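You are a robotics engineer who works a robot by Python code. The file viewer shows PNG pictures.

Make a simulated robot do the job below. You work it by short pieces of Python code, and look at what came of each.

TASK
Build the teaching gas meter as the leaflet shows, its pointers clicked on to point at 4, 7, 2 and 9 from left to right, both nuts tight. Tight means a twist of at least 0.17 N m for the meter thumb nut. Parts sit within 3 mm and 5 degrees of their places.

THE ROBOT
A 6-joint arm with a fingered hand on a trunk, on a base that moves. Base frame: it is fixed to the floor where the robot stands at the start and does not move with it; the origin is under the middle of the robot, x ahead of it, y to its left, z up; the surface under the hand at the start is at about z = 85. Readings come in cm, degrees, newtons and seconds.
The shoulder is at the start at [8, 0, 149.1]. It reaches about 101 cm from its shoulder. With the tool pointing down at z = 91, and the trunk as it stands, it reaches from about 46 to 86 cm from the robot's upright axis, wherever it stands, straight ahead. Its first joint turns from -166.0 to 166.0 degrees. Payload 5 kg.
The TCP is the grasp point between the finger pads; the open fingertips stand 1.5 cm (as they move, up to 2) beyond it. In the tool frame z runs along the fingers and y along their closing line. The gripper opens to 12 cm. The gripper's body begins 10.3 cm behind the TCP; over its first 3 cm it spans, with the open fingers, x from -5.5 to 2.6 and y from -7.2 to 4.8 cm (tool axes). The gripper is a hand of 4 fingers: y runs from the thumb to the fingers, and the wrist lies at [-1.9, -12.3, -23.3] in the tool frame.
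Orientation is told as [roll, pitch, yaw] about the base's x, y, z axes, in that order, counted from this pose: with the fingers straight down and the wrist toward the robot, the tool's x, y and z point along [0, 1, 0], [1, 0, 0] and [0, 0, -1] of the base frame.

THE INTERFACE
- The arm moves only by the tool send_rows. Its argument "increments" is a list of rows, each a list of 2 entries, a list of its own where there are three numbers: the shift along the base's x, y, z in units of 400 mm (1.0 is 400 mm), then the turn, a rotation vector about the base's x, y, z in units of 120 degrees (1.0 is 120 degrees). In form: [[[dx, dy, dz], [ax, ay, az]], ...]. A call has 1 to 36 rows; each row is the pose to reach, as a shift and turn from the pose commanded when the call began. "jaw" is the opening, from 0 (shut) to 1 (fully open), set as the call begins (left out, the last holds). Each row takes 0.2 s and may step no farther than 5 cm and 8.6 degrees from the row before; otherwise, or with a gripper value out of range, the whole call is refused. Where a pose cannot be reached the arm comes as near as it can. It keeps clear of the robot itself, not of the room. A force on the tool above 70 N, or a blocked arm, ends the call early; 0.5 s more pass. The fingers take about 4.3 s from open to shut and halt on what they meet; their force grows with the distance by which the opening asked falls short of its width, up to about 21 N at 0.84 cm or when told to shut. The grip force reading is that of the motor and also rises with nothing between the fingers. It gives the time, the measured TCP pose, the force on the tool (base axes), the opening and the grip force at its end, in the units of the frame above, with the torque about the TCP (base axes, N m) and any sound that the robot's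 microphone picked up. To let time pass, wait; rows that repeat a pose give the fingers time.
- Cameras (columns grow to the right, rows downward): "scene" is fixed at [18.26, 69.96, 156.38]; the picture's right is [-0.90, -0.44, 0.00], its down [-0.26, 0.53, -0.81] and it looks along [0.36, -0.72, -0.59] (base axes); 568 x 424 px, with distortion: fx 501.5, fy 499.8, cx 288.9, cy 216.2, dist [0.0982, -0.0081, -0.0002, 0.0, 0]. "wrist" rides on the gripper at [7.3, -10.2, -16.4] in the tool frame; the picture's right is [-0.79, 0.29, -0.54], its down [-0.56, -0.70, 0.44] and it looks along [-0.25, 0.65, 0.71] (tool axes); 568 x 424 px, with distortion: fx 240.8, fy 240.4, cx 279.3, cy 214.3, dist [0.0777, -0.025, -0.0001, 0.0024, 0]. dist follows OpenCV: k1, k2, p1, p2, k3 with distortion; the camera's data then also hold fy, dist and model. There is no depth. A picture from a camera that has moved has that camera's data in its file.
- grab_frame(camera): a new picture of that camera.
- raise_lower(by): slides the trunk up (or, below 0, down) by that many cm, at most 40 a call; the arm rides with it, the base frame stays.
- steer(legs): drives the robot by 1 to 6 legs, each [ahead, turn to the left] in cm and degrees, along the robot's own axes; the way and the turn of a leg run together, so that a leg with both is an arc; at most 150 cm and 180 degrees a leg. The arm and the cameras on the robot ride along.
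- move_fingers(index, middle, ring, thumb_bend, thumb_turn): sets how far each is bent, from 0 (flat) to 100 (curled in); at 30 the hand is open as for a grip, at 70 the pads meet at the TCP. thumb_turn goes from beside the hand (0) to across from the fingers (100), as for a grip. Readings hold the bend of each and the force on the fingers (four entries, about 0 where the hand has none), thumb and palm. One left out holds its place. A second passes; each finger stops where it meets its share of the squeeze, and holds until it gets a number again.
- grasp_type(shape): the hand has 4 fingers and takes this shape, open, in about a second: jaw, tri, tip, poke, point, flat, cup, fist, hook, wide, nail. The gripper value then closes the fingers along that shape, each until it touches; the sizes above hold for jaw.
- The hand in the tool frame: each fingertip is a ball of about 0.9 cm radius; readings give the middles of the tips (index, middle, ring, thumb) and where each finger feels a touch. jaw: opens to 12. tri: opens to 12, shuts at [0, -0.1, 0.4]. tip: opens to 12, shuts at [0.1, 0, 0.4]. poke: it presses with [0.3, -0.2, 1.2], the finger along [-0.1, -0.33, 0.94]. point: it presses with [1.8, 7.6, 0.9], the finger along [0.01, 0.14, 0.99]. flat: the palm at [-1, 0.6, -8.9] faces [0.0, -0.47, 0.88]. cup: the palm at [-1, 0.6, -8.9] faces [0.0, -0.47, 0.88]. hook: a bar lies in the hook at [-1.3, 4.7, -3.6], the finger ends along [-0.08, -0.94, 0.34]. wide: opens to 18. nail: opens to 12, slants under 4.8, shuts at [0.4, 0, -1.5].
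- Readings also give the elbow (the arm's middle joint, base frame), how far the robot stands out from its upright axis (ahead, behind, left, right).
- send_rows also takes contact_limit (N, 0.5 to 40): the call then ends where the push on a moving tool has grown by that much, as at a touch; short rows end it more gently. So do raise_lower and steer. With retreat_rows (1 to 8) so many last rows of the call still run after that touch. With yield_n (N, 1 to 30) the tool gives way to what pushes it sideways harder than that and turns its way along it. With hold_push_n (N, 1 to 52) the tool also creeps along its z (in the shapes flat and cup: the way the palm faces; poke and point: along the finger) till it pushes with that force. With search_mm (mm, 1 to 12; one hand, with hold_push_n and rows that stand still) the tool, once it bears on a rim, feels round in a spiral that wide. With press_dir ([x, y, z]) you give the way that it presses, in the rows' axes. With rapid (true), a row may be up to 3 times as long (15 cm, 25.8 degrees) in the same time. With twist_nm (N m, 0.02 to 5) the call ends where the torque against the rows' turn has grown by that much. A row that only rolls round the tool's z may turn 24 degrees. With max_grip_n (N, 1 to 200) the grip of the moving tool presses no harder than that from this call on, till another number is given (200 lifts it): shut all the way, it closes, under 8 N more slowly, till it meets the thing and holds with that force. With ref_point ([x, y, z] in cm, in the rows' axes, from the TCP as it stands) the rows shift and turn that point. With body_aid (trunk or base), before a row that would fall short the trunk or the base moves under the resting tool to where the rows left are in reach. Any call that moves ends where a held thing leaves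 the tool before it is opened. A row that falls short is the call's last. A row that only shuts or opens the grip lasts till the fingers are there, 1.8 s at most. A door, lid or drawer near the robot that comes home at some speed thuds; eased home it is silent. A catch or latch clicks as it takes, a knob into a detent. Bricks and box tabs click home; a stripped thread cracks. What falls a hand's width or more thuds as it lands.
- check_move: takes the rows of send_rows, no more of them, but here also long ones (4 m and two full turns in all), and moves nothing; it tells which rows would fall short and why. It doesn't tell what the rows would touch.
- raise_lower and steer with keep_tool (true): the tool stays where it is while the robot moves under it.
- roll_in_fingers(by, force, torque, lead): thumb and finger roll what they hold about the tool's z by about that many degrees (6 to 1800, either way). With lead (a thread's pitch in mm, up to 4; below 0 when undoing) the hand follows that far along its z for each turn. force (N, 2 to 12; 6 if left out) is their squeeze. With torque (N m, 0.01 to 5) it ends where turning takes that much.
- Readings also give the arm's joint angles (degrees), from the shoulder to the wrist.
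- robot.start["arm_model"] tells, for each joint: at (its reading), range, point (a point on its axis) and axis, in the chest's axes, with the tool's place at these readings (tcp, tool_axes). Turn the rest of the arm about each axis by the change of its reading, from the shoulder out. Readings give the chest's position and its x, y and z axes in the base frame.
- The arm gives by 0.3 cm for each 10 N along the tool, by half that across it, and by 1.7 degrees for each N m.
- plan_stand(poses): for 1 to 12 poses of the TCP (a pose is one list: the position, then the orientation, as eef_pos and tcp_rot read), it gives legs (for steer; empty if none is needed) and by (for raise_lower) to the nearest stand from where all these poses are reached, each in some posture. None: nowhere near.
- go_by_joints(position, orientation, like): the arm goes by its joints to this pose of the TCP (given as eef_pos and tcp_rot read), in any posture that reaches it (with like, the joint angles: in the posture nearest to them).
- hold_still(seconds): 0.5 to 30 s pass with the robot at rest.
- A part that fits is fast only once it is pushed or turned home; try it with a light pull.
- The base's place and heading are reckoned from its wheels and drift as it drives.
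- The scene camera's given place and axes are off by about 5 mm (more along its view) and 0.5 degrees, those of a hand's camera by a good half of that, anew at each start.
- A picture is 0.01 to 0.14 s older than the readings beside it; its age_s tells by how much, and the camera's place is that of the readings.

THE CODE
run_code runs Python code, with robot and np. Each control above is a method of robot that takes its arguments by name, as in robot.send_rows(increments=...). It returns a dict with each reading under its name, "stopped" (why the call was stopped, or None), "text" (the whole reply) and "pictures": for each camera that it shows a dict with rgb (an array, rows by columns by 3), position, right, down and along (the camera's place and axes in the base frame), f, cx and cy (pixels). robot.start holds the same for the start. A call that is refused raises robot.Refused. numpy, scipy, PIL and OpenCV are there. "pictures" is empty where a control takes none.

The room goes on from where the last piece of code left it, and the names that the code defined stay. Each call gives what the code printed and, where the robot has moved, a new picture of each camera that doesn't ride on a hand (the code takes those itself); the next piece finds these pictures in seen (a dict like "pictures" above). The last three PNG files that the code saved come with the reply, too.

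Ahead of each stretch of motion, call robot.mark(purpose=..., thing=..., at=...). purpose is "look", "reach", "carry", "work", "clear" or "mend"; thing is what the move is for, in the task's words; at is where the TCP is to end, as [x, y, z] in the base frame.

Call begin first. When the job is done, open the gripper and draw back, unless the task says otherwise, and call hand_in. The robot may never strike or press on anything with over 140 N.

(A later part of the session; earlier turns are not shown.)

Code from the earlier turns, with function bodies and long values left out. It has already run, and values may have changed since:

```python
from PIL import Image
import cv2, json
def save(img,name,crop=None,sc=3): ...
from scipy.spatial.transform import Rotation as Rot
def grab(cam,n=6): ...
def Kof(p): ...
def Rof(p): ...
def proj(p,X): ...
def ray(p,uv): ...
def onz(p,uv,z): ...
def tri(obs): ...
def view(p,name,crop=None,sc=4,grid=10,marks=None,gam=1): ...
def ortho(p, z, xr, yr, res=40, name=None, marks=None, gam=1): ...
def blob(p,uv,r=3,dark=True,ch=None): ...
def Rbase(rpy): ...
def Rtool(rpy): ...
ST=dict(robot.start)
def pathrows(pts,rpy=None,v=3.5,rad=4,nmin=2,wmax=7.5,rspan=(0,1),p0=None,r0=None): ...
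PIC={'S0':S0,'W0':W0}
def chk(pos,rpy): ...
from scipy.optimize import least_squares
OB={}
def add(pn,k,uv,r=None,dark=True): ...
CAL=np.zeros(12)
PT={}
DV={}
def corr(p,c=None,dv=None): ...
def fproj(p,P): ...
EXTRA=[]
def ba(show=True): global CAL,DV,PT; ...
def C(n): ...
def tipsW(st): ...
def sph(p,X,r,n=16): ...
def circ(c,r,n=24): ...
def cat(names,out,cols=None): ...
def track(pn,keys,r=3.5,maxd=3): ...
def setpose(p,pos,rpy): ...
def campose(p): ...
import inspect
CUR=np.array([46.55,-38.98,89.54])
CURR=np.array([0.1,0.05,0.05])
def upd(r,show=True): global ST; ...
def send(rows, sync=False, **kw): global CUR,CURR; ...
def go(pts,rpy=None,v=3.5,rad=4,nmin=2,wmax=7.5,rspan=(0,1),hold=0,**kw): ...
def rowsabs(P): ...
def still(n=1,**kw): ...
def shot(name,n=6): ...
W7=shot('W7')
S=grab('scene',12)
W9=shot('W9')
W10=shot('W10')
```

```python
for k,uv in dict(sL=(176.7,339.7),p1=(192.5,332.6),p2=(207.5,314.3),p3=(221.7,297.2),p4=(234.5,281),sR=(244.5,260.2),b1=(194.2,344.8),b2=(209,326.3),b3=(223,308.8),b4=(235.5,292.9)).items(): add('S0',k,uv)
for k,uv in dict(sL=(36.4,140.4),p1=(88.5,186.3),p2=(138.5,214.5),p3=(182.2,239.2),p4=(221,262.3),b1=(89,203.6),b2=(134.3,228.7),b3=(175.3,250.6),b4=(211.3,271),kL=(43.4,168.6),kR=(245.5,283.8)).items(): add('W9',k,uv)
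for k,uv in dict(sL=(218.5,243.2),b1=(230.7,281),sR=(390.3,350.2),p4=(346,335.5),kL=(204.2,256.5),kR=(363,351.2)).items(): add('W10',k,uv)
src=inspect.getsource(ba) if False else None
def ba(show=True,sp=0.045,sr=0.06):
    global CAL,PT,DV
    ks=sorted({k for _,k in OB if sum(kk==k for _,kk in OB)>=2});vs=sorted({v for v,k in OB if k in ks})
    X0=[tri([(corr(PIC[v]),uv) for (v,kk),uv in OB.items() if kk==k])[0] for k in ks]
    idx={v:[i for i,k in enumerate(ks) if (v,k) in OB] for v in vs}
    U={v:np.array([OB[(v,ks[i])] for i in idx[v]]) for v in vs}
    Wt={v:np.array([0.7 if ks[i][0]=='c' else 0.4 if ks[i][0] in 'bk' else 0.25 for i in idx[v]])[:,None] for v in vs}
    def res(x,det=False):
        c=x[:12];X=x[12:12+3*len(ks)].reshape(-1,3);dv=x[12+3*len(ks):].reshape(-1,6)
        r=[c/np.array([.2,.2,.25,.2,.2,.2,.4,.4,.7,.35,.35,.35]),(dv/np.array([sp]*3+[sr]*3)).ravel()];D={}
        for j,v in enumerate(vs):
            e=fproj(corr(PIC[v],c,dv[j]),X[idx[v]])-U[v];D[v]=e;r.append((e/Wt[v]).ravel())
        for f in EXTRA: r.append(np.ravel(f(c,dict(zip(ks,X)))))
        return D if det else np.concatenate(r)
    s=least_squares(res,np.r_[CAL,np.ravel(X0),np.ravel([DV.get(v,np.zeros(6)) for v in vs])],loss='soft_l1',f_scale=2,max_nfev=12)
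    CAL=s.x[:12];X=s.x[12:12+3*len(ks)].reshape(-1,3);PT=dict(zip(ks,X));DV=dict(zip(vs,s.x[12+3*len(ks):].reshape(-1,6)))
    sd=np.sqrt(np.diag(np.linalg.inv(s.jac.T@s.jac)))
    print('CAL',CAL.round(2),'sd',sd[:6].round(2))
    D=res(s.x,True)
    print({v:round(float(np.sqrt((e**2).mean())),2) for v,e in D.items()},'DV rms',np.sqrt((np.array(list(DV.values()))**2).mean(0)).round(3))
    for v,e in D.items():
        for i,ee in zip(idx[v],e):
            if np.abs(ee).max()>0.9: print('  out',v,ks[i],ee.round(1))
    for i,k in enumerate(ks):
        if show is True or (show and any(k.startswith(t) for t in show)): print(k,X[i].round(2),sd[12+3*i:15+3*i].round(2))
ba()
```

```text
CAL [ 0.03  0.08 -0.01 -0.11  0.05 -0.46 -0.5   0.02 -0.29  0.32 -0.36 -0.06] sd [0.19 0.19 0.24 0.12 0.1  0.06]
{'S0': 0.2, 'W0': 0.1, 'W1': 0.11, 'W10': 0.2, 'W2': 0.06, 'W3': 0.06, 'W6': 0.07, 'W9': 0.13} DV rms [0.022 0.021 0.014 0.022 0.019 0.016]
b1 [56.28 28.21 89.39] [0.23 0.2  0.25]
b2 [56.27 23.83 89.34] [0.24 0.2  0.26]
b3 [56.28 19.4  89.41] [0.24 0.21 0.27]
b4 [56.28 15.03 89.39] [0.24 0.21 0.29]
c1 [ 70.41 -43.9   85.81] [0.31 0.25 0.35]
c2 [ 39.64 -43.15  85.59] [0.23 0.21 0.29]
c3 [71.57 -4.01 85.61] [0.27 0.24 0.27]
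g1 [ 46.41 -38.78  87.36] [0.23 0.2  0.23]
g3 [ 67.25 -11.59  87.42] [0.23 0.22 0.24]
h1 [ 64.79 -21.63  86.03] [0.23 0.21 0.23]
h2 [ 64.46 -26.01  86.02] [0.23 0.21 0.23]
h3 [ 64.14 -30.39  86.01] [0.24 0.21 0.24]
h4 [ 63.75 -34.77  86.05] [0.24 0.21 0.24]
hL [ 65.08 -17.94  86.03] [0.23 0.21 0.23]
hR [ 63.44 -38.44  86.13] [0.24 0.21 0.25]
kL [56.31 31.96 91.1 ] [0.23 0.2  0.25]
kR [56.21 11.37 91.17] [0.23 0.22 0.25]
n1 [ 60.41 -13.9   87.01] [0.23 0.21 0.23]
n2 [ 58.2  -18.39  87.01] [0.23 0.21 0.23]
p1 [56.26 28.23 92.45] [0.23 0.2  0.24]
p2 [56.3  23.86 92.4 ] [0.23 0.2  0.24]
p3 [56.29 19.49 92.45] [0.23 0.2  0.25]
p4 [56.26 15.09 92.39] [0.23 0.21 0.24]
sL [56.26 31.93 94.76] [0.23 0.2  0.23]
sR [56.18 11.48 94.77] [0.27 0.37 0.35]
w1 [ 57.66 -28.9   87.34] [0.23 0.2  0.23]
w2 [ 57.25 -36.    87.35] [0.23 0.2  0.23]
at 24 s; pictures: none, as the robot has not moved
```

```python
PIN={i+1:np.array([56.27,21.66+d*4.39,92.42]) for i,d in enumerate([1.5,.5,-.5,-1.5])};ZT=89.38
def gearpoly(N,ph):
    ro=(N+2)*.1;rr=(N-2.5)*.1;rp=N*.1;P=[]
    for i in range(N):
        a=np.radians(ph)+2*np.pi*i/N
        for r,w in [(rr,-.19),(rp,-.14),(ro,-.05),(ro,.05),(rp,.14),(rr,.19)]: P.append([r*np.cos(a+w/r),r*np.sin(a+w/r),0])
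    return np.array(P)
def gearlines(c,N,ph,tilt=(0,0)):
    # c: hub top centre
    R=Rot.from_rotvec([tilt[0],tilt[1],0],degrees=True).as_matrix();G=gearpoly(N,ph)
    return [c+L@R.T for L in (G-[0,0,1.0],circ((0,0,0),.8),circ((0,0,0),.24))]
def over(p,name,crop,sc,lines,gam=1,marks=None,grid=10):
    view(p,name,crop,sc,gam=gam,marks=marks,grid=grid);im=np.array(Image.open(name))
    cols=[(0,255,255),(255,0,255),(255,255,0),(0,0,255)]
    for i,L in enumerate(lines):
        uv=(fproj(p,L)-np.array([int(crop[0]),int(crop[1])]))*sc
        cv2.polylines(im,[np.round(uv*16).astype(np.int32)],len(L)>2,cols[i%4],1,cv2.LINE_AA,4)
    Image.fromarray(im).save(name)
def sil(p,polys,crop,ss=6,blur=0.7):
    x0,y0,x1,y1=crop;im=np.zeros(((y1-y0)*ss,(x1-x0)*ss),np.uint8)
    for L in polys:
        uv=(fproj(p,L)-[x0,y0]+0.5)*ss-0.5
        cv2.fillPoly(im,[np.round(uv*16).astype(np.int32)],255,cv2.LINE_8,4)
    return cv2.GaussianBlur(cv2.resize(im.astype(np.float32)/255,(x1-x0,y1-y0),interpolation=cv2.INTER_AREA),(0,0),blur)
def gearsolid(c,N,ph,tilt=(0,0)):
    R=Rot.from_rotvec([tilt[0],tilt[1],0],degrees=True).as_matrix();G=gearpoly(N,ph)
    return [c+(G-[0,0,d])@R.T for d in np.linspace(1,1.6,9)]
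def totool(p,X): return (np.array(X)-p['tcp'])@Rtool(p['rpy'])
def toworld(p,x): return p['tcp']+Rtool(p['rpy'])@np.array(x)
HAND=np.array([[272,250],[274,236],[280,220],[340,200],[340,320],[253,320],[254,300],[260,290],[261,272],[270,260],[290,262],[294,290],[297,286],[301,255],[290,250]])
def fitbrass(p,c0,ph0,crop=(230,225,305,305),fixz=False,sz=0.1):
    x0,y0,x1,y1=crop;I=p['rgb'][y0:y1,x0:x1]
    ok=np.ones((424,568),np.uint8);cv2.fillPoly(ok,[HAND],0);ok=ok[y0:y1,x0:x1]>0
    B=I[:,:,2];bg=cv2.GaussianBlur(cv2.dilate(B.astype(np.float32),np.ones((7,7))),(0,0),2)
    m=np.clip((0.93*bg-B)/np.maximum(0.93*bg-18,40),0,1);m[B<25]=1
    def res(x):
        s=sil(p,gearsolid(c0+x[:3],26,ph0+x[3]*10,x[4:6]*10),crop)
        return np.r_[((s-m)[ok])/0.25,x[2]/sz,x[4:6]/0.15]
    best=None
    for d in (-.46,0,.46):
        s=least_squares(lambda x:res(x-1),np.array([0,0,0,d,0,0])+1.,diff_step=0.02,max_nfev=20)
        if best is None or s.cost<best.cost: best=s
    x=best.x-1;return c0+x[:3],ph0+x[3]*10,x[4:6]*10,best.cost
p=corr(W7);c0=onz(p,(281,259.5),87.36)[0];print(totool(W7,c0))
c,ph,tl,co=fitbrass(p,c0,0,sz=0.01);print(totool(W7,c),ph,tl,co);over(p,'t1.png',(230,225,305,305),9,gearlines(c,26,ph,tl),gam=.7)
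ct=totool(W7,c)
for n in ['W8','W10']:
    p=corr(PIC[n]);c,ph,tl,co=fitbrass(p,toworld(p,ct+[0,-.1,.05]),ph,sz=0.03);print(n,totool(p,c),ph,tl,co)
over(p,'t2.png',(230,225,305,305),9,gearlines(c,26,ph,tl),gam=.7);cat(['t1.png','t2.png'],'a.png')
```

```text
[ 0.34388324 -0.17045142 -1.23586645]
[ 0.35184354 -0.22461512 -1.25215674] 5.491552016884218 [-1.2039205  -3.14601721] 620.203430149661
W8 [ 0.29529231 -0.18294826 -1.23143554] 6.579775654573227 [1.24725801 6.06808263] 469.47049153448506
W10 [ 0.30799606 -0.18901084 -1.28081878] 6.52146916005141 [1.9042782  7.38498836] 1162.3067772620618
at 24 s; pictures: a.png
```

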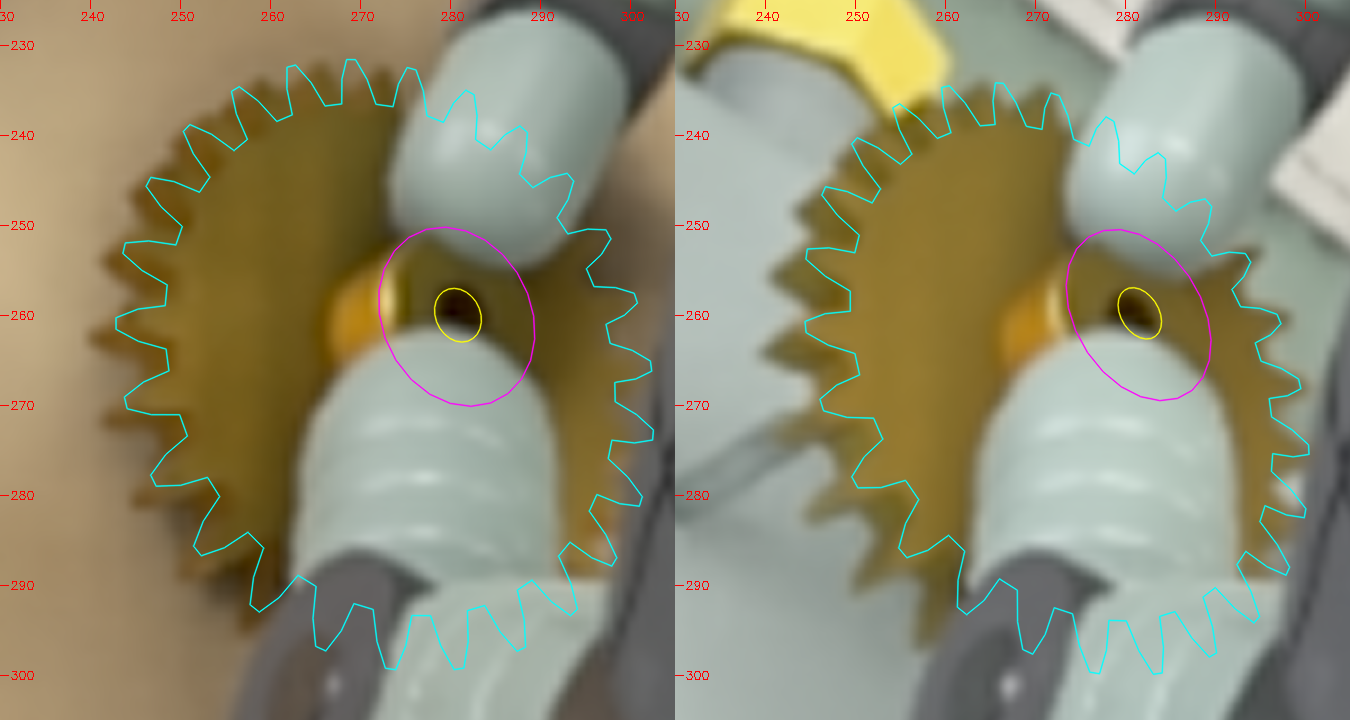

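```python
def polar(p,c,rs,n=720):
    t=np.linspace(0,2*np.pi,n,endpoint=False);out=[]
    for r in rs:
        uv=fproj(p,circ(c,r,n)).astype(np.float32)
        out.append(cv2.remap(p['rgb'].astype(np.float32),uv[None,:,0],uv[None,:,1],cv2.INTER_CUBIC)[0])
    return np.array(out)
ims=[]
for n,k,R in [('W0','g1',2.6),('W1','g1',2.6),('W0','w2',1.8),('W0','w1',1.8),('W1','w1',1.8)]:
    rs=np.arange(R-.6,R+.5,0.01);P=polar(C(n),PT[k]-[0,0,1],rs,1440);ims.append(P)
    f=np.fft.rfft(P[60].mean(1));N=10+np.argmax(np.abs(f[10:40]));print(n,k,N,np.degrees(-np.angle(f[N]))/N)
    print(np.round([abs(np.fft.rfft(P[i].mean(1))[N])/720 for i in range(20,110,5)],0),rs[20].round(2))
Image.fromarray(np.clip(np.concatenate(ims),0,255).astype(np.uint8)).save('a.png')
```

```text
W0 g1 24 -5.558129628499349
[ 0.  4. 13. 27. 40. 48. 49. 46. 42. 37. 31. 23. 14.  7.  3.  1.  1.  1.] 2.2
W1 g1 23 2.6943440644637398
[ 0.  2.  7. 13. 19. 23. 25. 27. 28. 27. 24. 19. 13.  7.  3.  1.  1.  0.] 2.2
W0 w2 16 -7.053525924682617
[13. 23. 34. 43. 50. 54. 54. 51. 45. 36. 26. 17. 10.  4.  1.  0.  0.  1.] 1.4
W0 w1 16 6.4784255027771
[11. 22. 33. 44. 51. 55. 56. 54. 49. 41. 31. 21. 11.  5.  1.  0.  0.  0.] 1.4
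W1 w1 16 6.635684490203857
[12. 19. 28. 36. 42. 46. 48. 47. 44. 39. 32. 24. 17. 11.  6.  3.  1.  0.] 1.4
at 24 s; pictures: a.png
```

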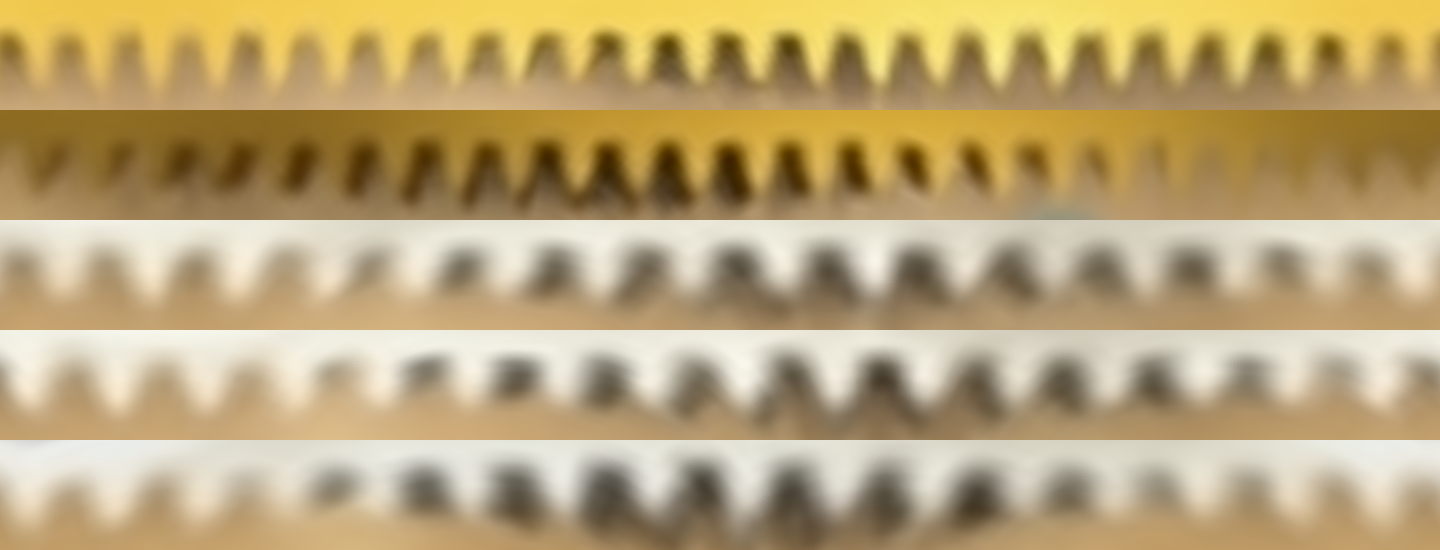

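```python
def gearpoly(N,ph):
    rp=N*.11;ro=rp+.2;rr=rp-.29;P=[]
    for i in range(N):
        a=np.radians(ph)+2*np.pi*i/N
        for r,w in [(rr,-.2),(rp,-.125),(ro,-.045),(ro,.045),(rp,.125),(rr,.2)]: P.append([r*np.cos(a+w/r),r*np.sin(a+w/r),0])
    return np.array(P)
def fitbrass(p,c0,ph0,crop=(230,225,305,305),sz=0.1,st=0.15,ds=(-.5,0,.5)):
    x0,y0,x1,y1=crop;I=p['rgb'][y0:y1,x0:x1]
    ok=np.ones((424,568),np.uint8);cv2.fillPoly(ok,[HAND],0);ok=ok[y0:y1,x0:x1]>0
    ok&=cv2.dilate((((I[:,:,0]>150)&(I[:,:,2]<0.55*I[:,:,0]))).astype(np.uint8),np.ones((5,5)))==0
    B=I[:,:,2];bg=cv2.GaussianBlur(cv2.dilate(B.astype(np.float32),np.ones((7,7))),(0,0),1)
    m=np.clip((0.93*bg-B)/np.maximum(0.93*bg-18,40),0,1);m[B<35]=1
    def res(x):
        s=sil(p,gearsolid(c0+x[:3],24,ph0+x[3]*10,x[4:6]*10),crop,ss=8)
        return np.r_[((s-m)[ok])/0.25,x[2]/sz,x[4:6]/st]
    best=None
    for d in ds:
        s=least_squares(lambda x:res(x-1),np.array([0,0,0,d,0,0])+1.,diff_step=0.02,max_nfev=20)
        if best is None or s.cost<best.cost: best=s
    x=best.x-1;return c0+x[:3],ph0+x[3]*10,x[4:6]*10,best.cost
ct=np.array([.34,-.17,-1.24])
for i,n in enumerate(['W9','W10']):
    p=corr(PIC[n]);c,ph,tl,co=fitbrass(p,toworld(p,ct+[0,-.1,.05]),-5.6,sz=0.03);print(n,totool(p,c),ph,tl,co,'bottom',totool(p,c+Rot.from_rotvec([*tl,0],degrees=True).apply([0,0,-1.6])))
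    over(p,f't{i}.png',(230,225,305,305),9,gearlines(c,24,ph,tl),gam=.7)
cat(['t0.png','t1.png'],'a.png')
print(DV['W10'],CUR,CURR,W10['tcp'],W10['rpy'])
```

```text
W9 [ 0.23865083 -0.16915564 -1.08239218] -4.599061814119382 [0.75455761 3.12146894] 891.5617124881423 bottom [ 0.26171634 -0.25589967  0.51508817]
W10 [ 0.23367596 -0.15975652 -1.09135684] -4.442366959398971 [1.21435125 4.05387423] 483.4984966343159 bottom [ 0.27425168 -0.27323363  0.50409813]
[ 0.00017573  0.00352328 -0.00779329  0.0145095   0.0056893  -0.01913862] [56.5025 27.0125 96.47  ] [-0.06  0.   -0.04] [56.48337177 27.04962001 96.37432865] [-0.24482498 -0.01213466 -0.06193045]
at 24 s; pictures: a.png
```

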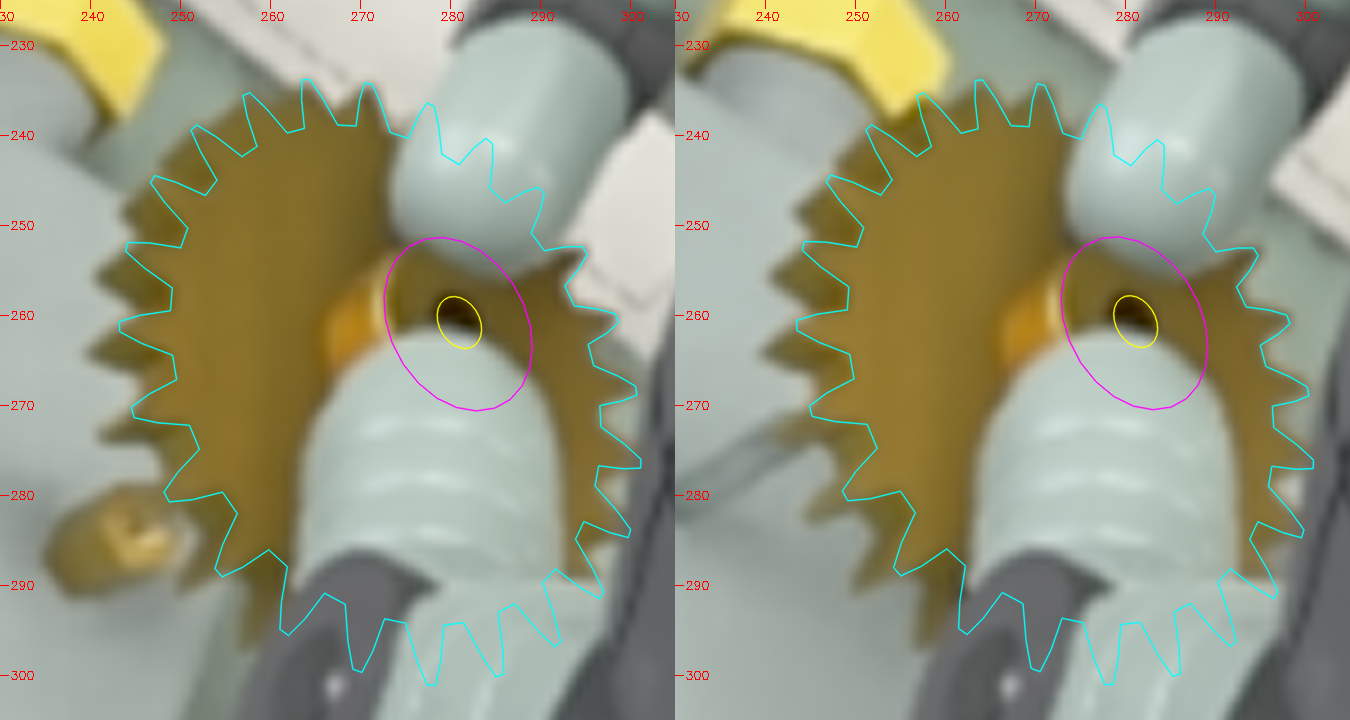

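```python
go([[56.54,27.95,95.6],[56.54,27.95,93.35]],(0,-1.5,0),v=1.2,rad=1)
W11=shot('W11');p=corr(W11)
c,ph,tl,co=fitbrass(p,toworld(p,[.3,-.22,-1.18]),-4.5,sz=0.02,ds=(0,));bt=c+Rot.from_rotvec([*tl,0],degrees=True).apply([0,0,-1.6]);print(totool(p,c),ph,tl,co,bt)
over(p,'a.png',(195,205,325,315),8,gearlines(c,24,ph,tl),gam=.8,marks=fproj(p,[PT['sL'],PT['kL'],PT['b1'],PT['p1']]))
view(p,'b.png',(320,300,440,390),8,marks=fproj(p,[PT[k] for k in('sR','kR','p4','b4')]))
```

```text
t 25.4 pos [56.47, 28.08, 93.14] rot [-0.1, -1.4, -0.1] F [0.0, 0.0, -1.9] T [-0.01, -0.02, -0.01] w 0.65 gf 8.1 ff [6.9, 0.0, 0.1, 0.1, 6.8, 0.0] tips [0.53, 0.95, -1.43] [0.25, -1.86, -1.74] stop None
    {'touch': [[0.31, 0.28, -1.05], None, None, [0.31, -1.16, -1.32]]}
[ 0.23774407 -0.17097303 -1.10175374] -4.504702356768538 [0.76995406 2.43655817] 727.8447846597733 [56.19686741 28.24243858 92.6950095 ]
at 25 s; pictures: scene, a.png, b.png
```

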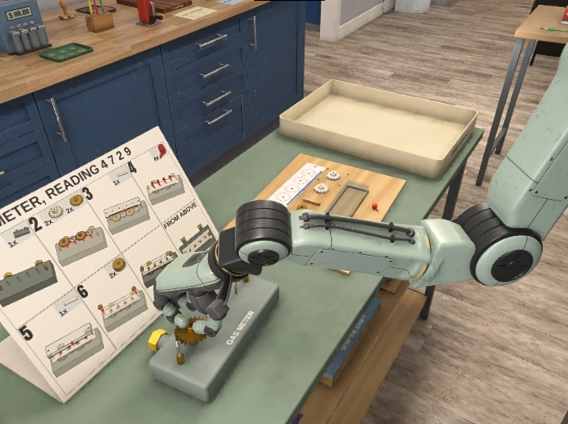

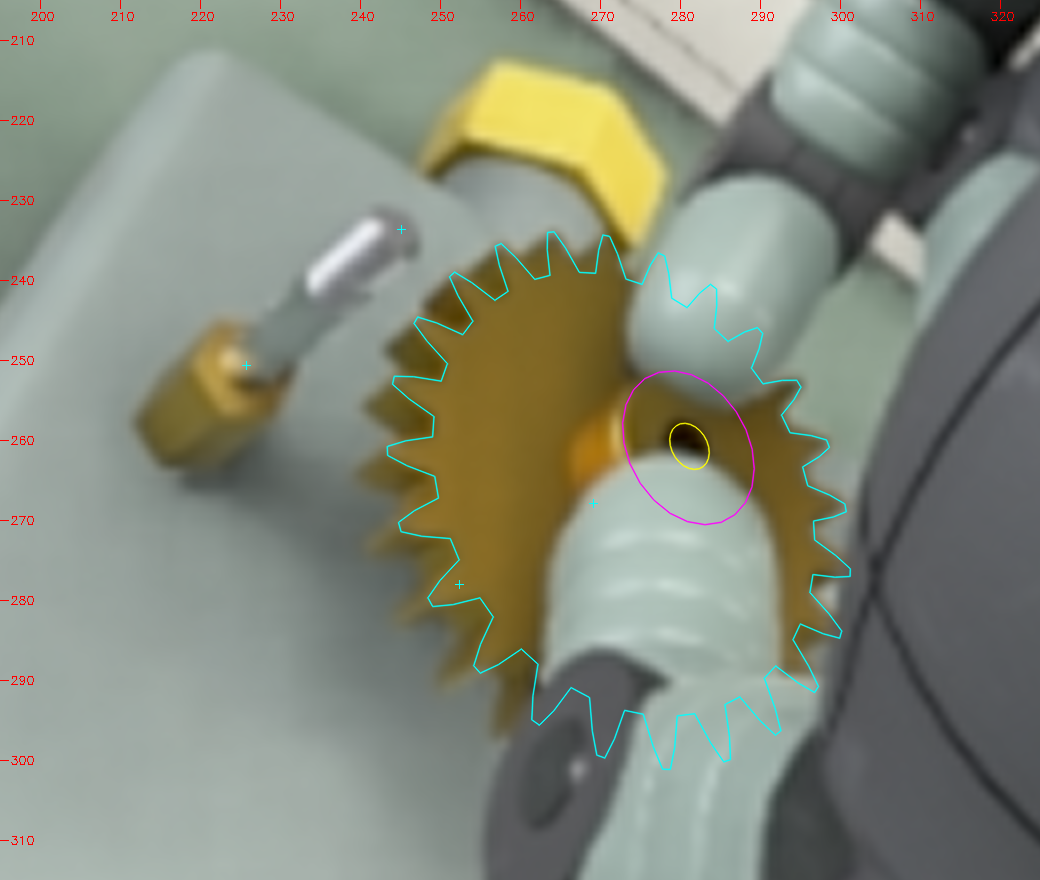

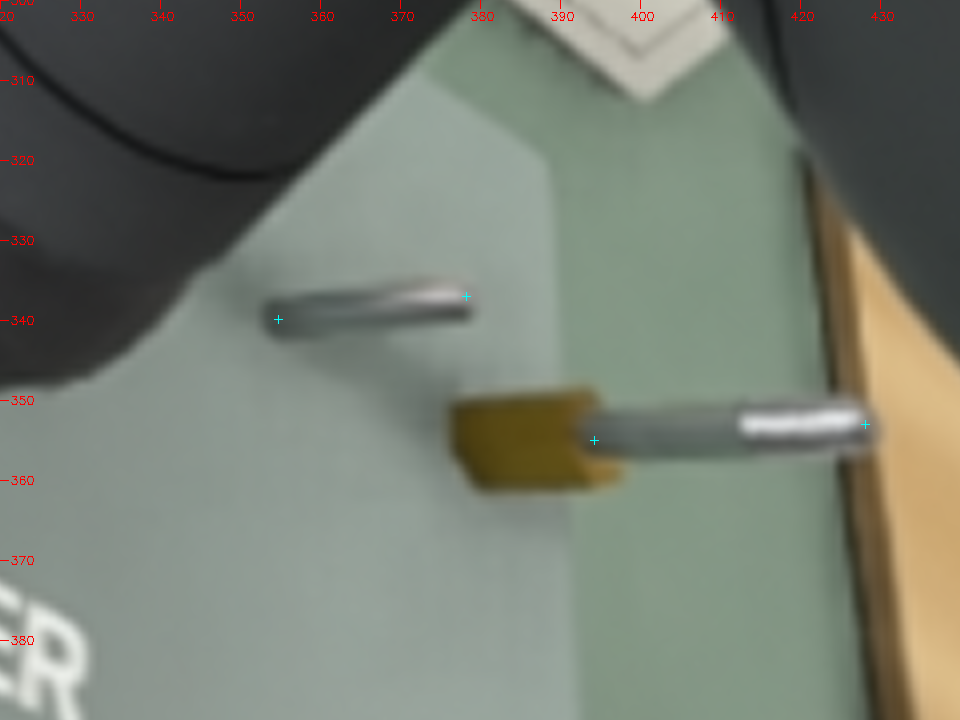

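```python
x,y,z=CUR+[0.06,-0.02,0];print(CUR)
zs=list(np.arange(z-0.15,92.3,-0.14))+[92.0,91.6,91.2,90.8,90.5,90.25,90.1,89.98,89.86,89.75]
send(rowsabs([(x,y,z) for z in zs]),contact_limit=2.5)
W12=shot('W12');p=corr(W12)
view(p,'a.png',(205,195,335,315),8,gam=.8)
```

```text
[56.5225  27.9825  93.31175]
t 29.3 pos [56.6, 28.07, 89.92] rot [-0.1, -1.4, -0.2] F [0.2, 0.0, -0.1] T [-0.01, -0.01, 0.0] w 0.65 gf 7.6 ff [7.8, 0.0, 0.1, 0.0, 7.7, 0.0] tips [0.53, 0.95, -1.43] [0.32, -1.97, -1.61] stop stopped in row 17: the force on the tool changed by as much as was asked; the commanded pose now lies on the row's line, as far along as the tool got
    {'touch': [[0.23, 0.31, -0.91], None, None, [0.34, -1.23, -1.24]], 'stopped in row 17': "the force on the tool changed by as much as was asked; the commanded pose now lies on the row's line, as far along as the tool got"}
at 29 s; pictures: scene, a.png
```

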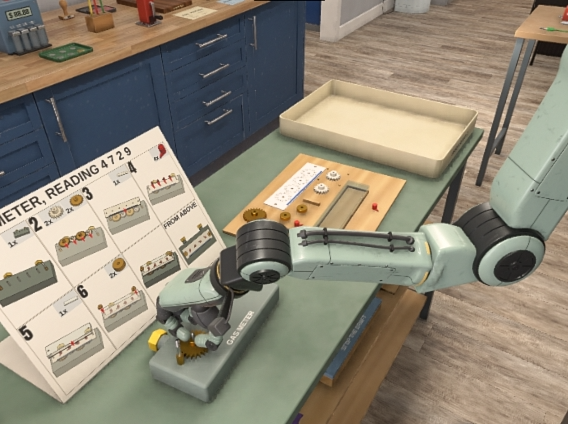

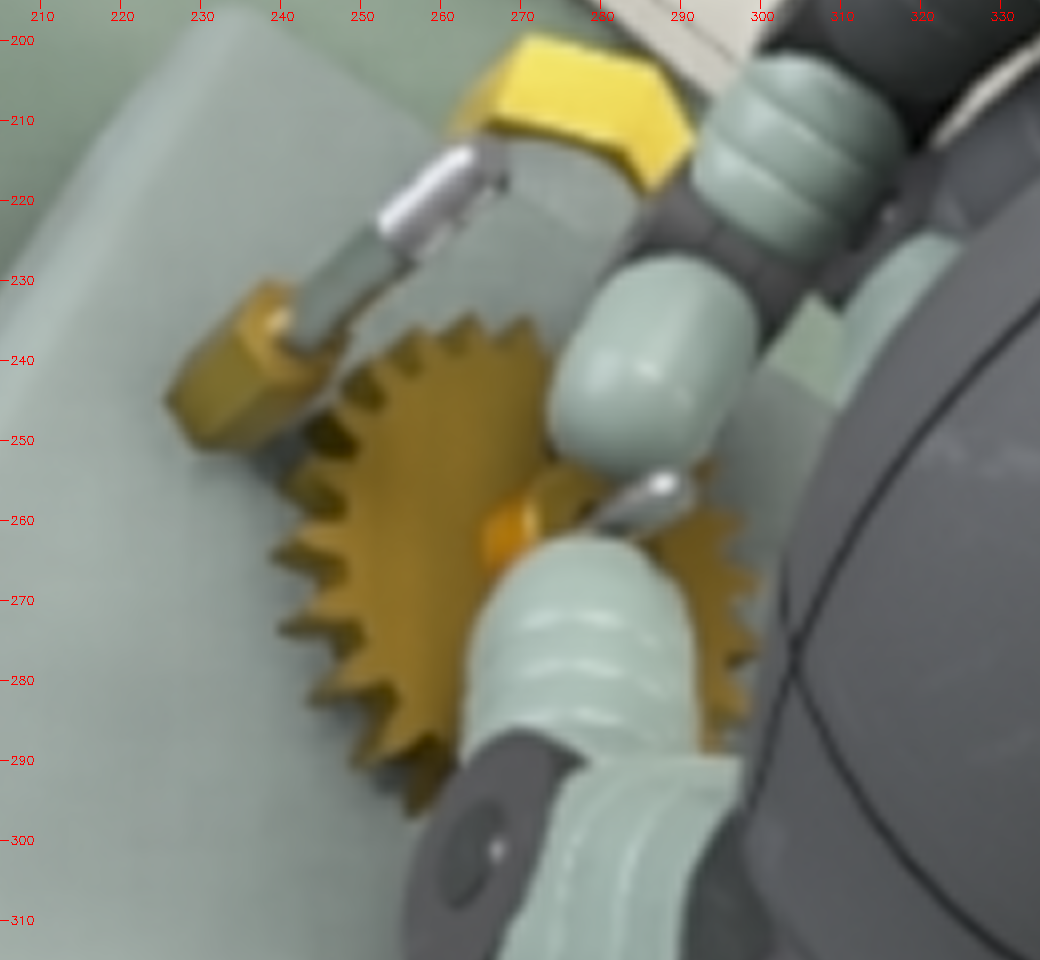

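```python
robot.mark(purpose='clear',thing='first big brass gear',at=[56.5,19,98])
still(1,jaw=0.23)
go([[CUR[0],CUR[1],97],[56.5,19,98]],(0,0,0),v=3.5,rad=3,rspan=(.4,1))
W13=shot('W13');p=corr(W13)
over(p,'a.png',(90,170,260,300),7,gearlines(PIN[1]*[1,1,0]+[0,0,ZT+1.6],24,-4.5),gam=.8,marks=fproj(p,[PT[k] for k in('sL','p1','p2','p3')]))
robot.mark(purpose='reach',thing='first small white gear',at=[57.25,-36.36,86.1])
go([[57.2,-32,97],[57.25,-36.36,89.3]],(0,0,0),v=4.5,rad=8)
W14=shot('W14');p=corr(W14)
over(p,'b.png',(215,205,335,315),8,gearlines(PT['w2'],16,-7.05))
m=track('W14',['w1','w2','hL','h1','h2','h3','h4','n1','n2'])
```

```text
t 31.0 pos [56.64, 27.9, 90.13] rot [-0.1, -1.4, -0.2] F [-0.3, -0.8, 0.3] T [0.0, 0.01, -0.02] w 2.81 gf 0.0 ff [0.1, 0.0, 0.0, 0.0, 0.0, 0.1] tips [0.36, 2.37, -1.4] [0.27, -2.35, -1.66] stop None
    {'mean force': [0.0, 0.05, 0.19]}
t 32.9 pos [56.49, 18.79, 98.06] rot [0.0, -0.2, 0.0] F [-0.8, 1.0, 0.3] T [0.02, -0.03, 0.0] w 2.72 gf 0.2 ff [0.1, 0.0, 0.1, 0.0, 0.0, 0.1] tips [0.36, 2.37, -1.4] [0.27, -2.35, -1.66] stop None
t 37.2 pos [57.17, -36.36, 89.4] rot [0.0, -0.2, 0.0] F [0.4, 0.2, -0.2] T [-0.02, 0.0, 0.01] w 2.72 gf 0.1 ff [0.0, 0.0, 0.0, 0.0, 0.0, 0.1] tips [0.36, 2.37, -1.4] [0.27, -2.35, -1.66] stop None
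w1 [0.1 1.1]; w2 [0.4 1. ]; hL [0.4 1. ]; h1 [0.2 0.7]; h2 [0.1 0.7]; h3 [0.1 0.8]; h4 [0.2 0.7]; n1 [0.7 1.1]; n2 [0.4 1.1];
at 37 s; pictures: scene, a.png, b.png
```

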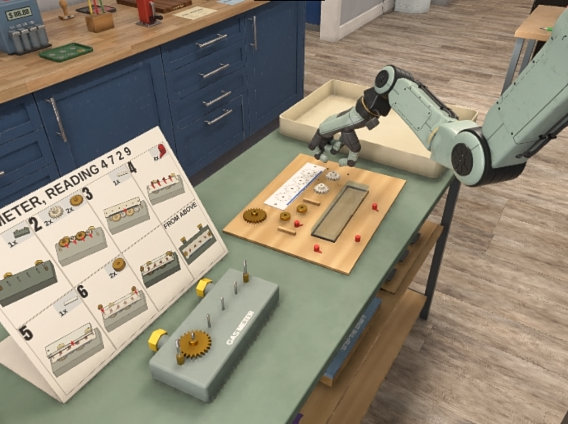

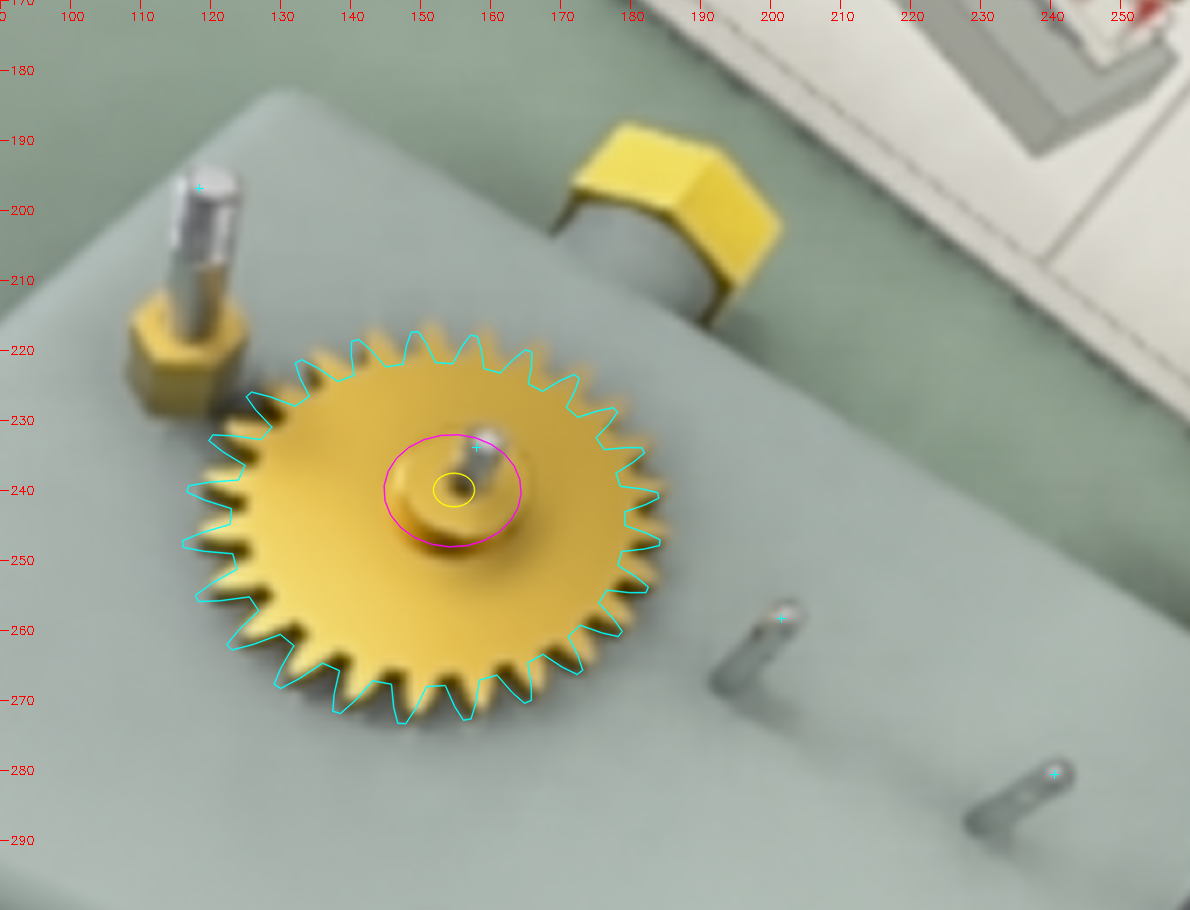

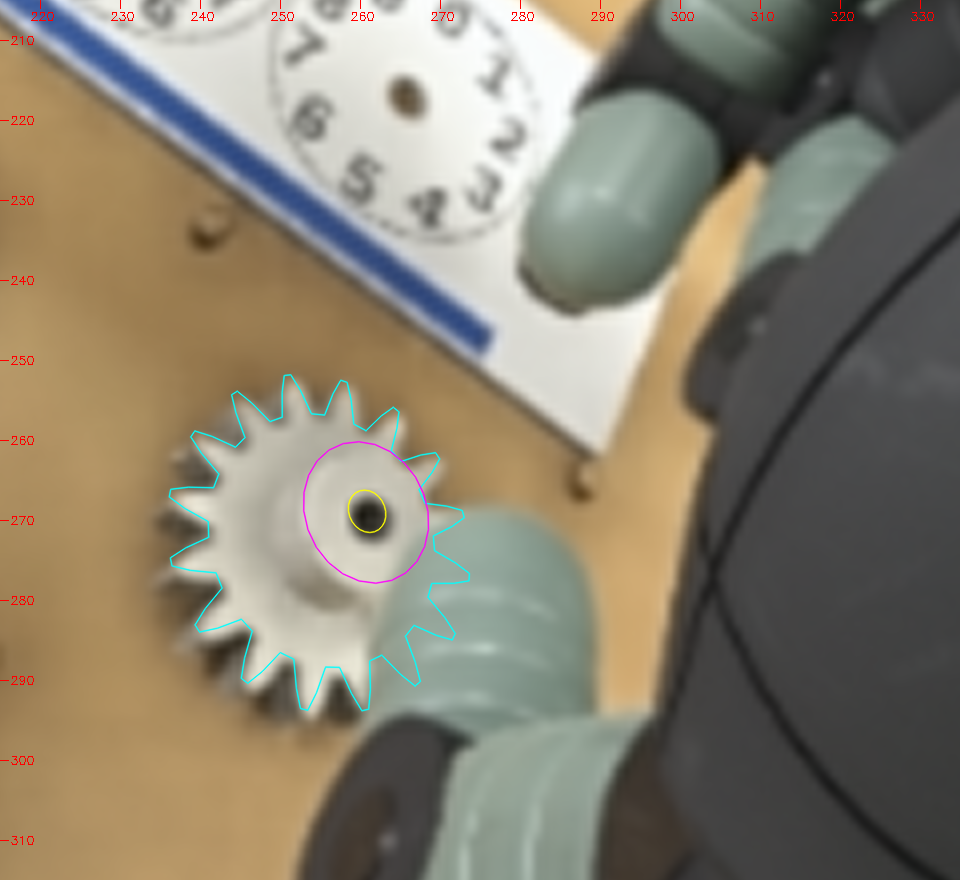

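```python
print(CUR,W14['tcp'],onz(corr(W14),OB[('W14','w2')],87.35))
go([57.25,-36.36,86.12],(0,0,0),v=1.3)
still(2,jaw=0,max_grip_n=8,hold_push_n=3)
W15=shot('W15');p=corr(W15)
over(p,'t0.png',(240,225,315,300),9,gearlines(PT['w2'],16,-7.05))
robot.mark(purpose='carry',thing='first small white gear',at=[56.5,23.55,90])
send(rowsabs([CUR+[0,0,d] for d in(0.3,0.9,1.7,2.6,3.5,4.2,4.5)]))
W16=shot('W16');p=corr(W16)
over(p,'t1.png',(240,225,315,300),9,gearlines(toworld(p,[.3,-.2,-1.18]),16,-7.05));cat(['t0.png','t1.png'],'a.png')
```

```text
[ 57.23  -36.36   89.325] [ 57.18778506 -36.41105962  89.45759263] [[ 57.18738946 -36.07129376  87.35      ]]
t 38.4 pos [57.38, -36.31, 86.17] rot [0.0, -0.2, 0.0] F [0.2, -0.4, 0.2] T [0.04, -0.03, -0.01] w 2.72 gf 0.0 ff [0.1, 0.0, 0.0, 0.0, 0.1, 0.1] tips [0.36, 2.37, -1.4] [0.27, -2.35, -1.66] stop None
t 40.1 pos [57.22, -36.35, 86.01] rot [0.0, -0.2, 0.0] F [-0.4, 0.6, 1.9] T [-0.01, -0.02, 0.02] w 0.98 gf 7.9 ff [7.1, 0.0, 0.0, 0.1, 6.4, 0.0] tips [0.51, 1.22, -1.56] [0.35, -1.79, -1.71] stop None
    {'mean force': [0.01, 0.09, 1.47], 'touch': [[0.36, 0.56, -1.25], None, None, [0.55, -1.07, -1.59]]}
t 41.9 pos [57.19, -36.38, 90.34] rot [0.0, -0.2, 0.0] F [0.3, -1.3, 0.8] T [0.01, 0.0, 0.01] w 0.92 gf 7.8 ff [5.9, 0.0, 0.0, 0.0, 5.8, 0.0] tips [0.51, 1.22, -1.56] [0.35, -1.79, -1.71] stop None
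    {'touch': [[0.36, 0.47, -1.46], None, None, [0.49, -1.08, -1.48]]}
at 42 s; pictures: scene, a.png
```

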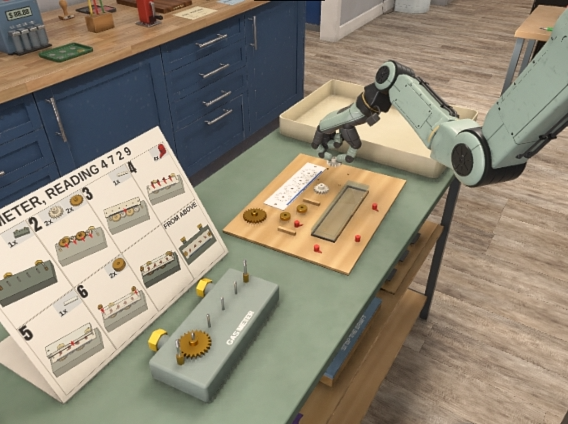

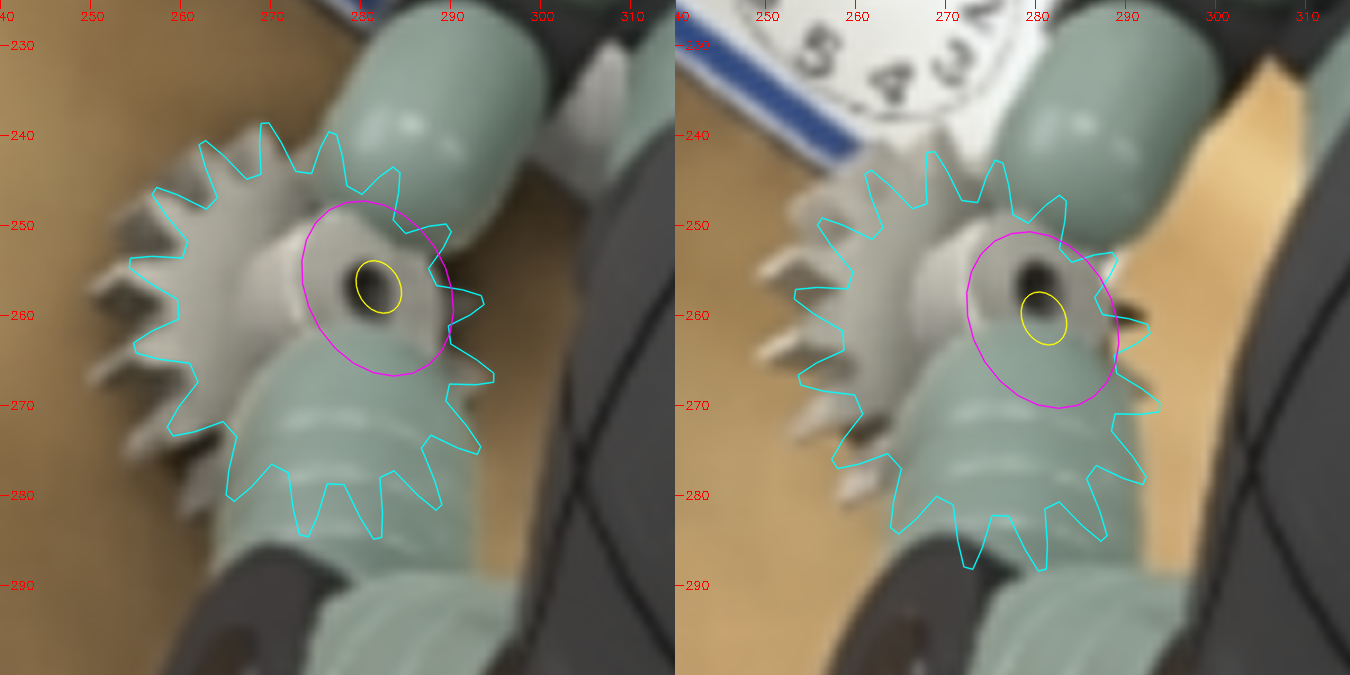

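```python
def render(p,prisms,R,c,crop,ss=6,blur=0.65):
    x0,y0,x1,y1=crop;H,W=(y1-y0)*ss,(x1-x0)*ss
    im=np.zeros((H,W,3),np.uint8);im[:,:,1:]=128
    def px(X): return np.round(((fproj(p,X)-[x0,y0]+0.5)*ss-0.5)*16).astype(np.int32)
    for poly,z0,z1,ls,lt in prisms:
        A=c+(poly*[1,1,0]+[0,0,z0])@R.T;B=c+(poly*[1,1,0]+[0,0,z1])@R.T;a=px(A);b=px(B);n=len(poly)
        if ls:
            E=np.roll(poly,-1,0)-poly;Nn=np.c_[E[:,1],-E[:,0],0*E[:,0]];Nn/=np.linalg.norm(Nn,axis=1)[:,None];Nn=Nn@R.T
            M=(A+np.roll(A,-1,0))/2-p['position'];vis=(M*Nn).sum(1)<0
            for i in np.argsort(-np.linalg.norm(M,axis=1)):
                if vis[i]:
                    j=(i+1)%n;cv2.fillConvexPoly(im,np.array([a[i],a[j],b[j],b[i]]),(ls,int(128+127*Nn[i,0]),int(128+127*Nn[i,1])),cv2.LINE_8,4)
        cv2.fillPoly(im,[b],(lt,128,128),cv2.LINE_8,4)
    def dn(m): return cv2.GaussianBlur(cv2.resize(m.astype(np.float32),(x1-x0,y1-y0),interpolation=cv2.INTER_AREA),(0,0),blur)
    v,u=np.mgrid[-1:1:(y1-y0)*1j,-1:1:(x1-x0)*1j];Bs=[]
    sides={q[3] for q in prisms if q[3]};labs=sorted({0}|sides|{q[4] for q in prisms})
    for l in labs:
        mm=im[:,:,0]==l;m=dn(mm);Bs+=[m,m*u,m*v]
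        if l==0: Bs+=[m*u*u,m*v*v,m*u*v]
        if l in sides:
            nx=(im[:,:,1]-128.)/127;ny=(im[:,:,2]-128.)/127;Bs+=[dn(mm*nx),dn(mm*ny)]
    return np.stack(Bs,-1)
def gearmodel(N): return [(gearpoly(N,0),-1.6,-1.0,1,2),(circ((0,0,0),.8),-1,0,3,4),(circ((0,0,0),.25,16),0,0,0,5)]
def Rpart(ph,tl): return (Rot.from_rotvec([tl[0],tl[1],0],degrees=True)*Rot.from_euler('z',ph,degrees=True)).as_matrix()
def fitpart(p,model,c0,ph0,crop,excl=(),sz=0.03,st=4,sxy=1,ds=(0,),name=None,tl0=(0,0),okm=None):
    x0,y0,x1,y1=crop;I=p['rgb'][y0:y1,x0:x1]
    ok=np.ones((424,568),np.uint8)
    for e in excl: cv2.fillPoly(ok,[np.round(np.array(e)).astype(np.int32)],0)
    ok=ok[y0:y1,x0:x1]>0
    if okm is not None: ok&=okm[y0:y1,x0:x1]
    Y=I[ok]
    def fit(x):
        B=render(p,model,Rpart(ph0+x[3]*15,tl0+x[4:6]*20),c0+x[:3],crop);A=B[ok]
        w=np.linalg.solve(A.T@A+1e-2*np.eye(A.shape[1]),A.T@Y);return B,w,A
    def res(x):
        B,w,A=fit(x);e=(A@w-Y).ravel()/10;e=e/np.sqrt(np.sqrt(1+e*e/2))
        return np.r_[e/2.5,x[2]/sz,x[4:6]*20/st,x[:2]/sxy]
    best=None
    for d in ds:
        s=least_squares(lambda x:res(x-1),np.array([0,0,0,d/15,0,0])+1.,diff_step=0.025,jac='3-point',max_nfev=14)
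        if best is None or s.cost<best.cost: best=s
    x=best.x-1;c=c0+x[:3];ph=ph0+x[3]*15;tl=tl0+x[4:6]*20
    if name:
        B,w,A=fit(x);S=B@w;S[~ok]=I[~ok]*0.5
        Image.fromarray(cv2.resize(np.clip(np.hstack([I,S]),0,255).astype(np.uint8),None,fx=600/(x1-x0),fy=600/(x1-x0),interpolation=cv2.INTER_CUBIC)).save(name)
    return c,ph,tl,best.cost
HN=[[[273,246],[275,236],[280,220],[340,200],[340,320],[253,320],[254,300],[260,288],[264,272],[272,259],[278,259.5],[288,260],[294,272],[297,272],[297,252],[286,254],[279,249]]]
p=corr(W16)
c,ph,tl,co=fitpart(p,gearmodel(16),toworld(p,[.42,0,-1.3]),-7,(243,233,300,290),HN+[[[240,220],[276,220],[276,246],[262,243],[258,246],[240,238]]],name='a.png')
print(totool(p,c),ph,tl,co,totool(p,c+Rpart(ph,tl)@[0,0,-1.6]))
p=corr(W15)
c,ph,tl,co=fitpart(p,gearmodel(16),toworld(p,[.42,0,-1.3]),-7,(243,233,300,290),HN,name='b.png')
print(totool(p,c),ph,tl,co,totool(p,c+Rpart(ph,tl)@[0,0,-1.6]),p['tcp'])
p=corr(W13)
print(fitpart(p,gearmodel(24),PIN[1]*[1,1,0]+[0,-.1,ZT+1.6],-5,(112,212,190,280),[[[100,200],[127,200],[127,225],[120,234],[100,234]],[[152,229],[164,229],[162,242],[152,242]]],name='c.png'))
```

```text
[ 0.43057044 -0.03448345 -1.30307093] -9.378112846067571 [3.78705157 1.483063  ] 135.69909304545197 [ 0.5356351  -0.07689862  0.29291227]
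[ 0.39780776 -0.0510772  -1.30397986] -6.0788656616100125 [1.97622204 0.22745326] 189.91901779324849 [ 0.4512232  -0.06061283  0.29509983] [ 57.23745993 -36.38748687  85.99459862]
(array([56.49255282, 28.18067372, 90.94673002]), np.float64(-4.784773452133754), array([-0.00408202,  0.7546558 ]), np.float64(943.4273630319088))
at 42 s; pictures: a.png, b.png, c.png
```

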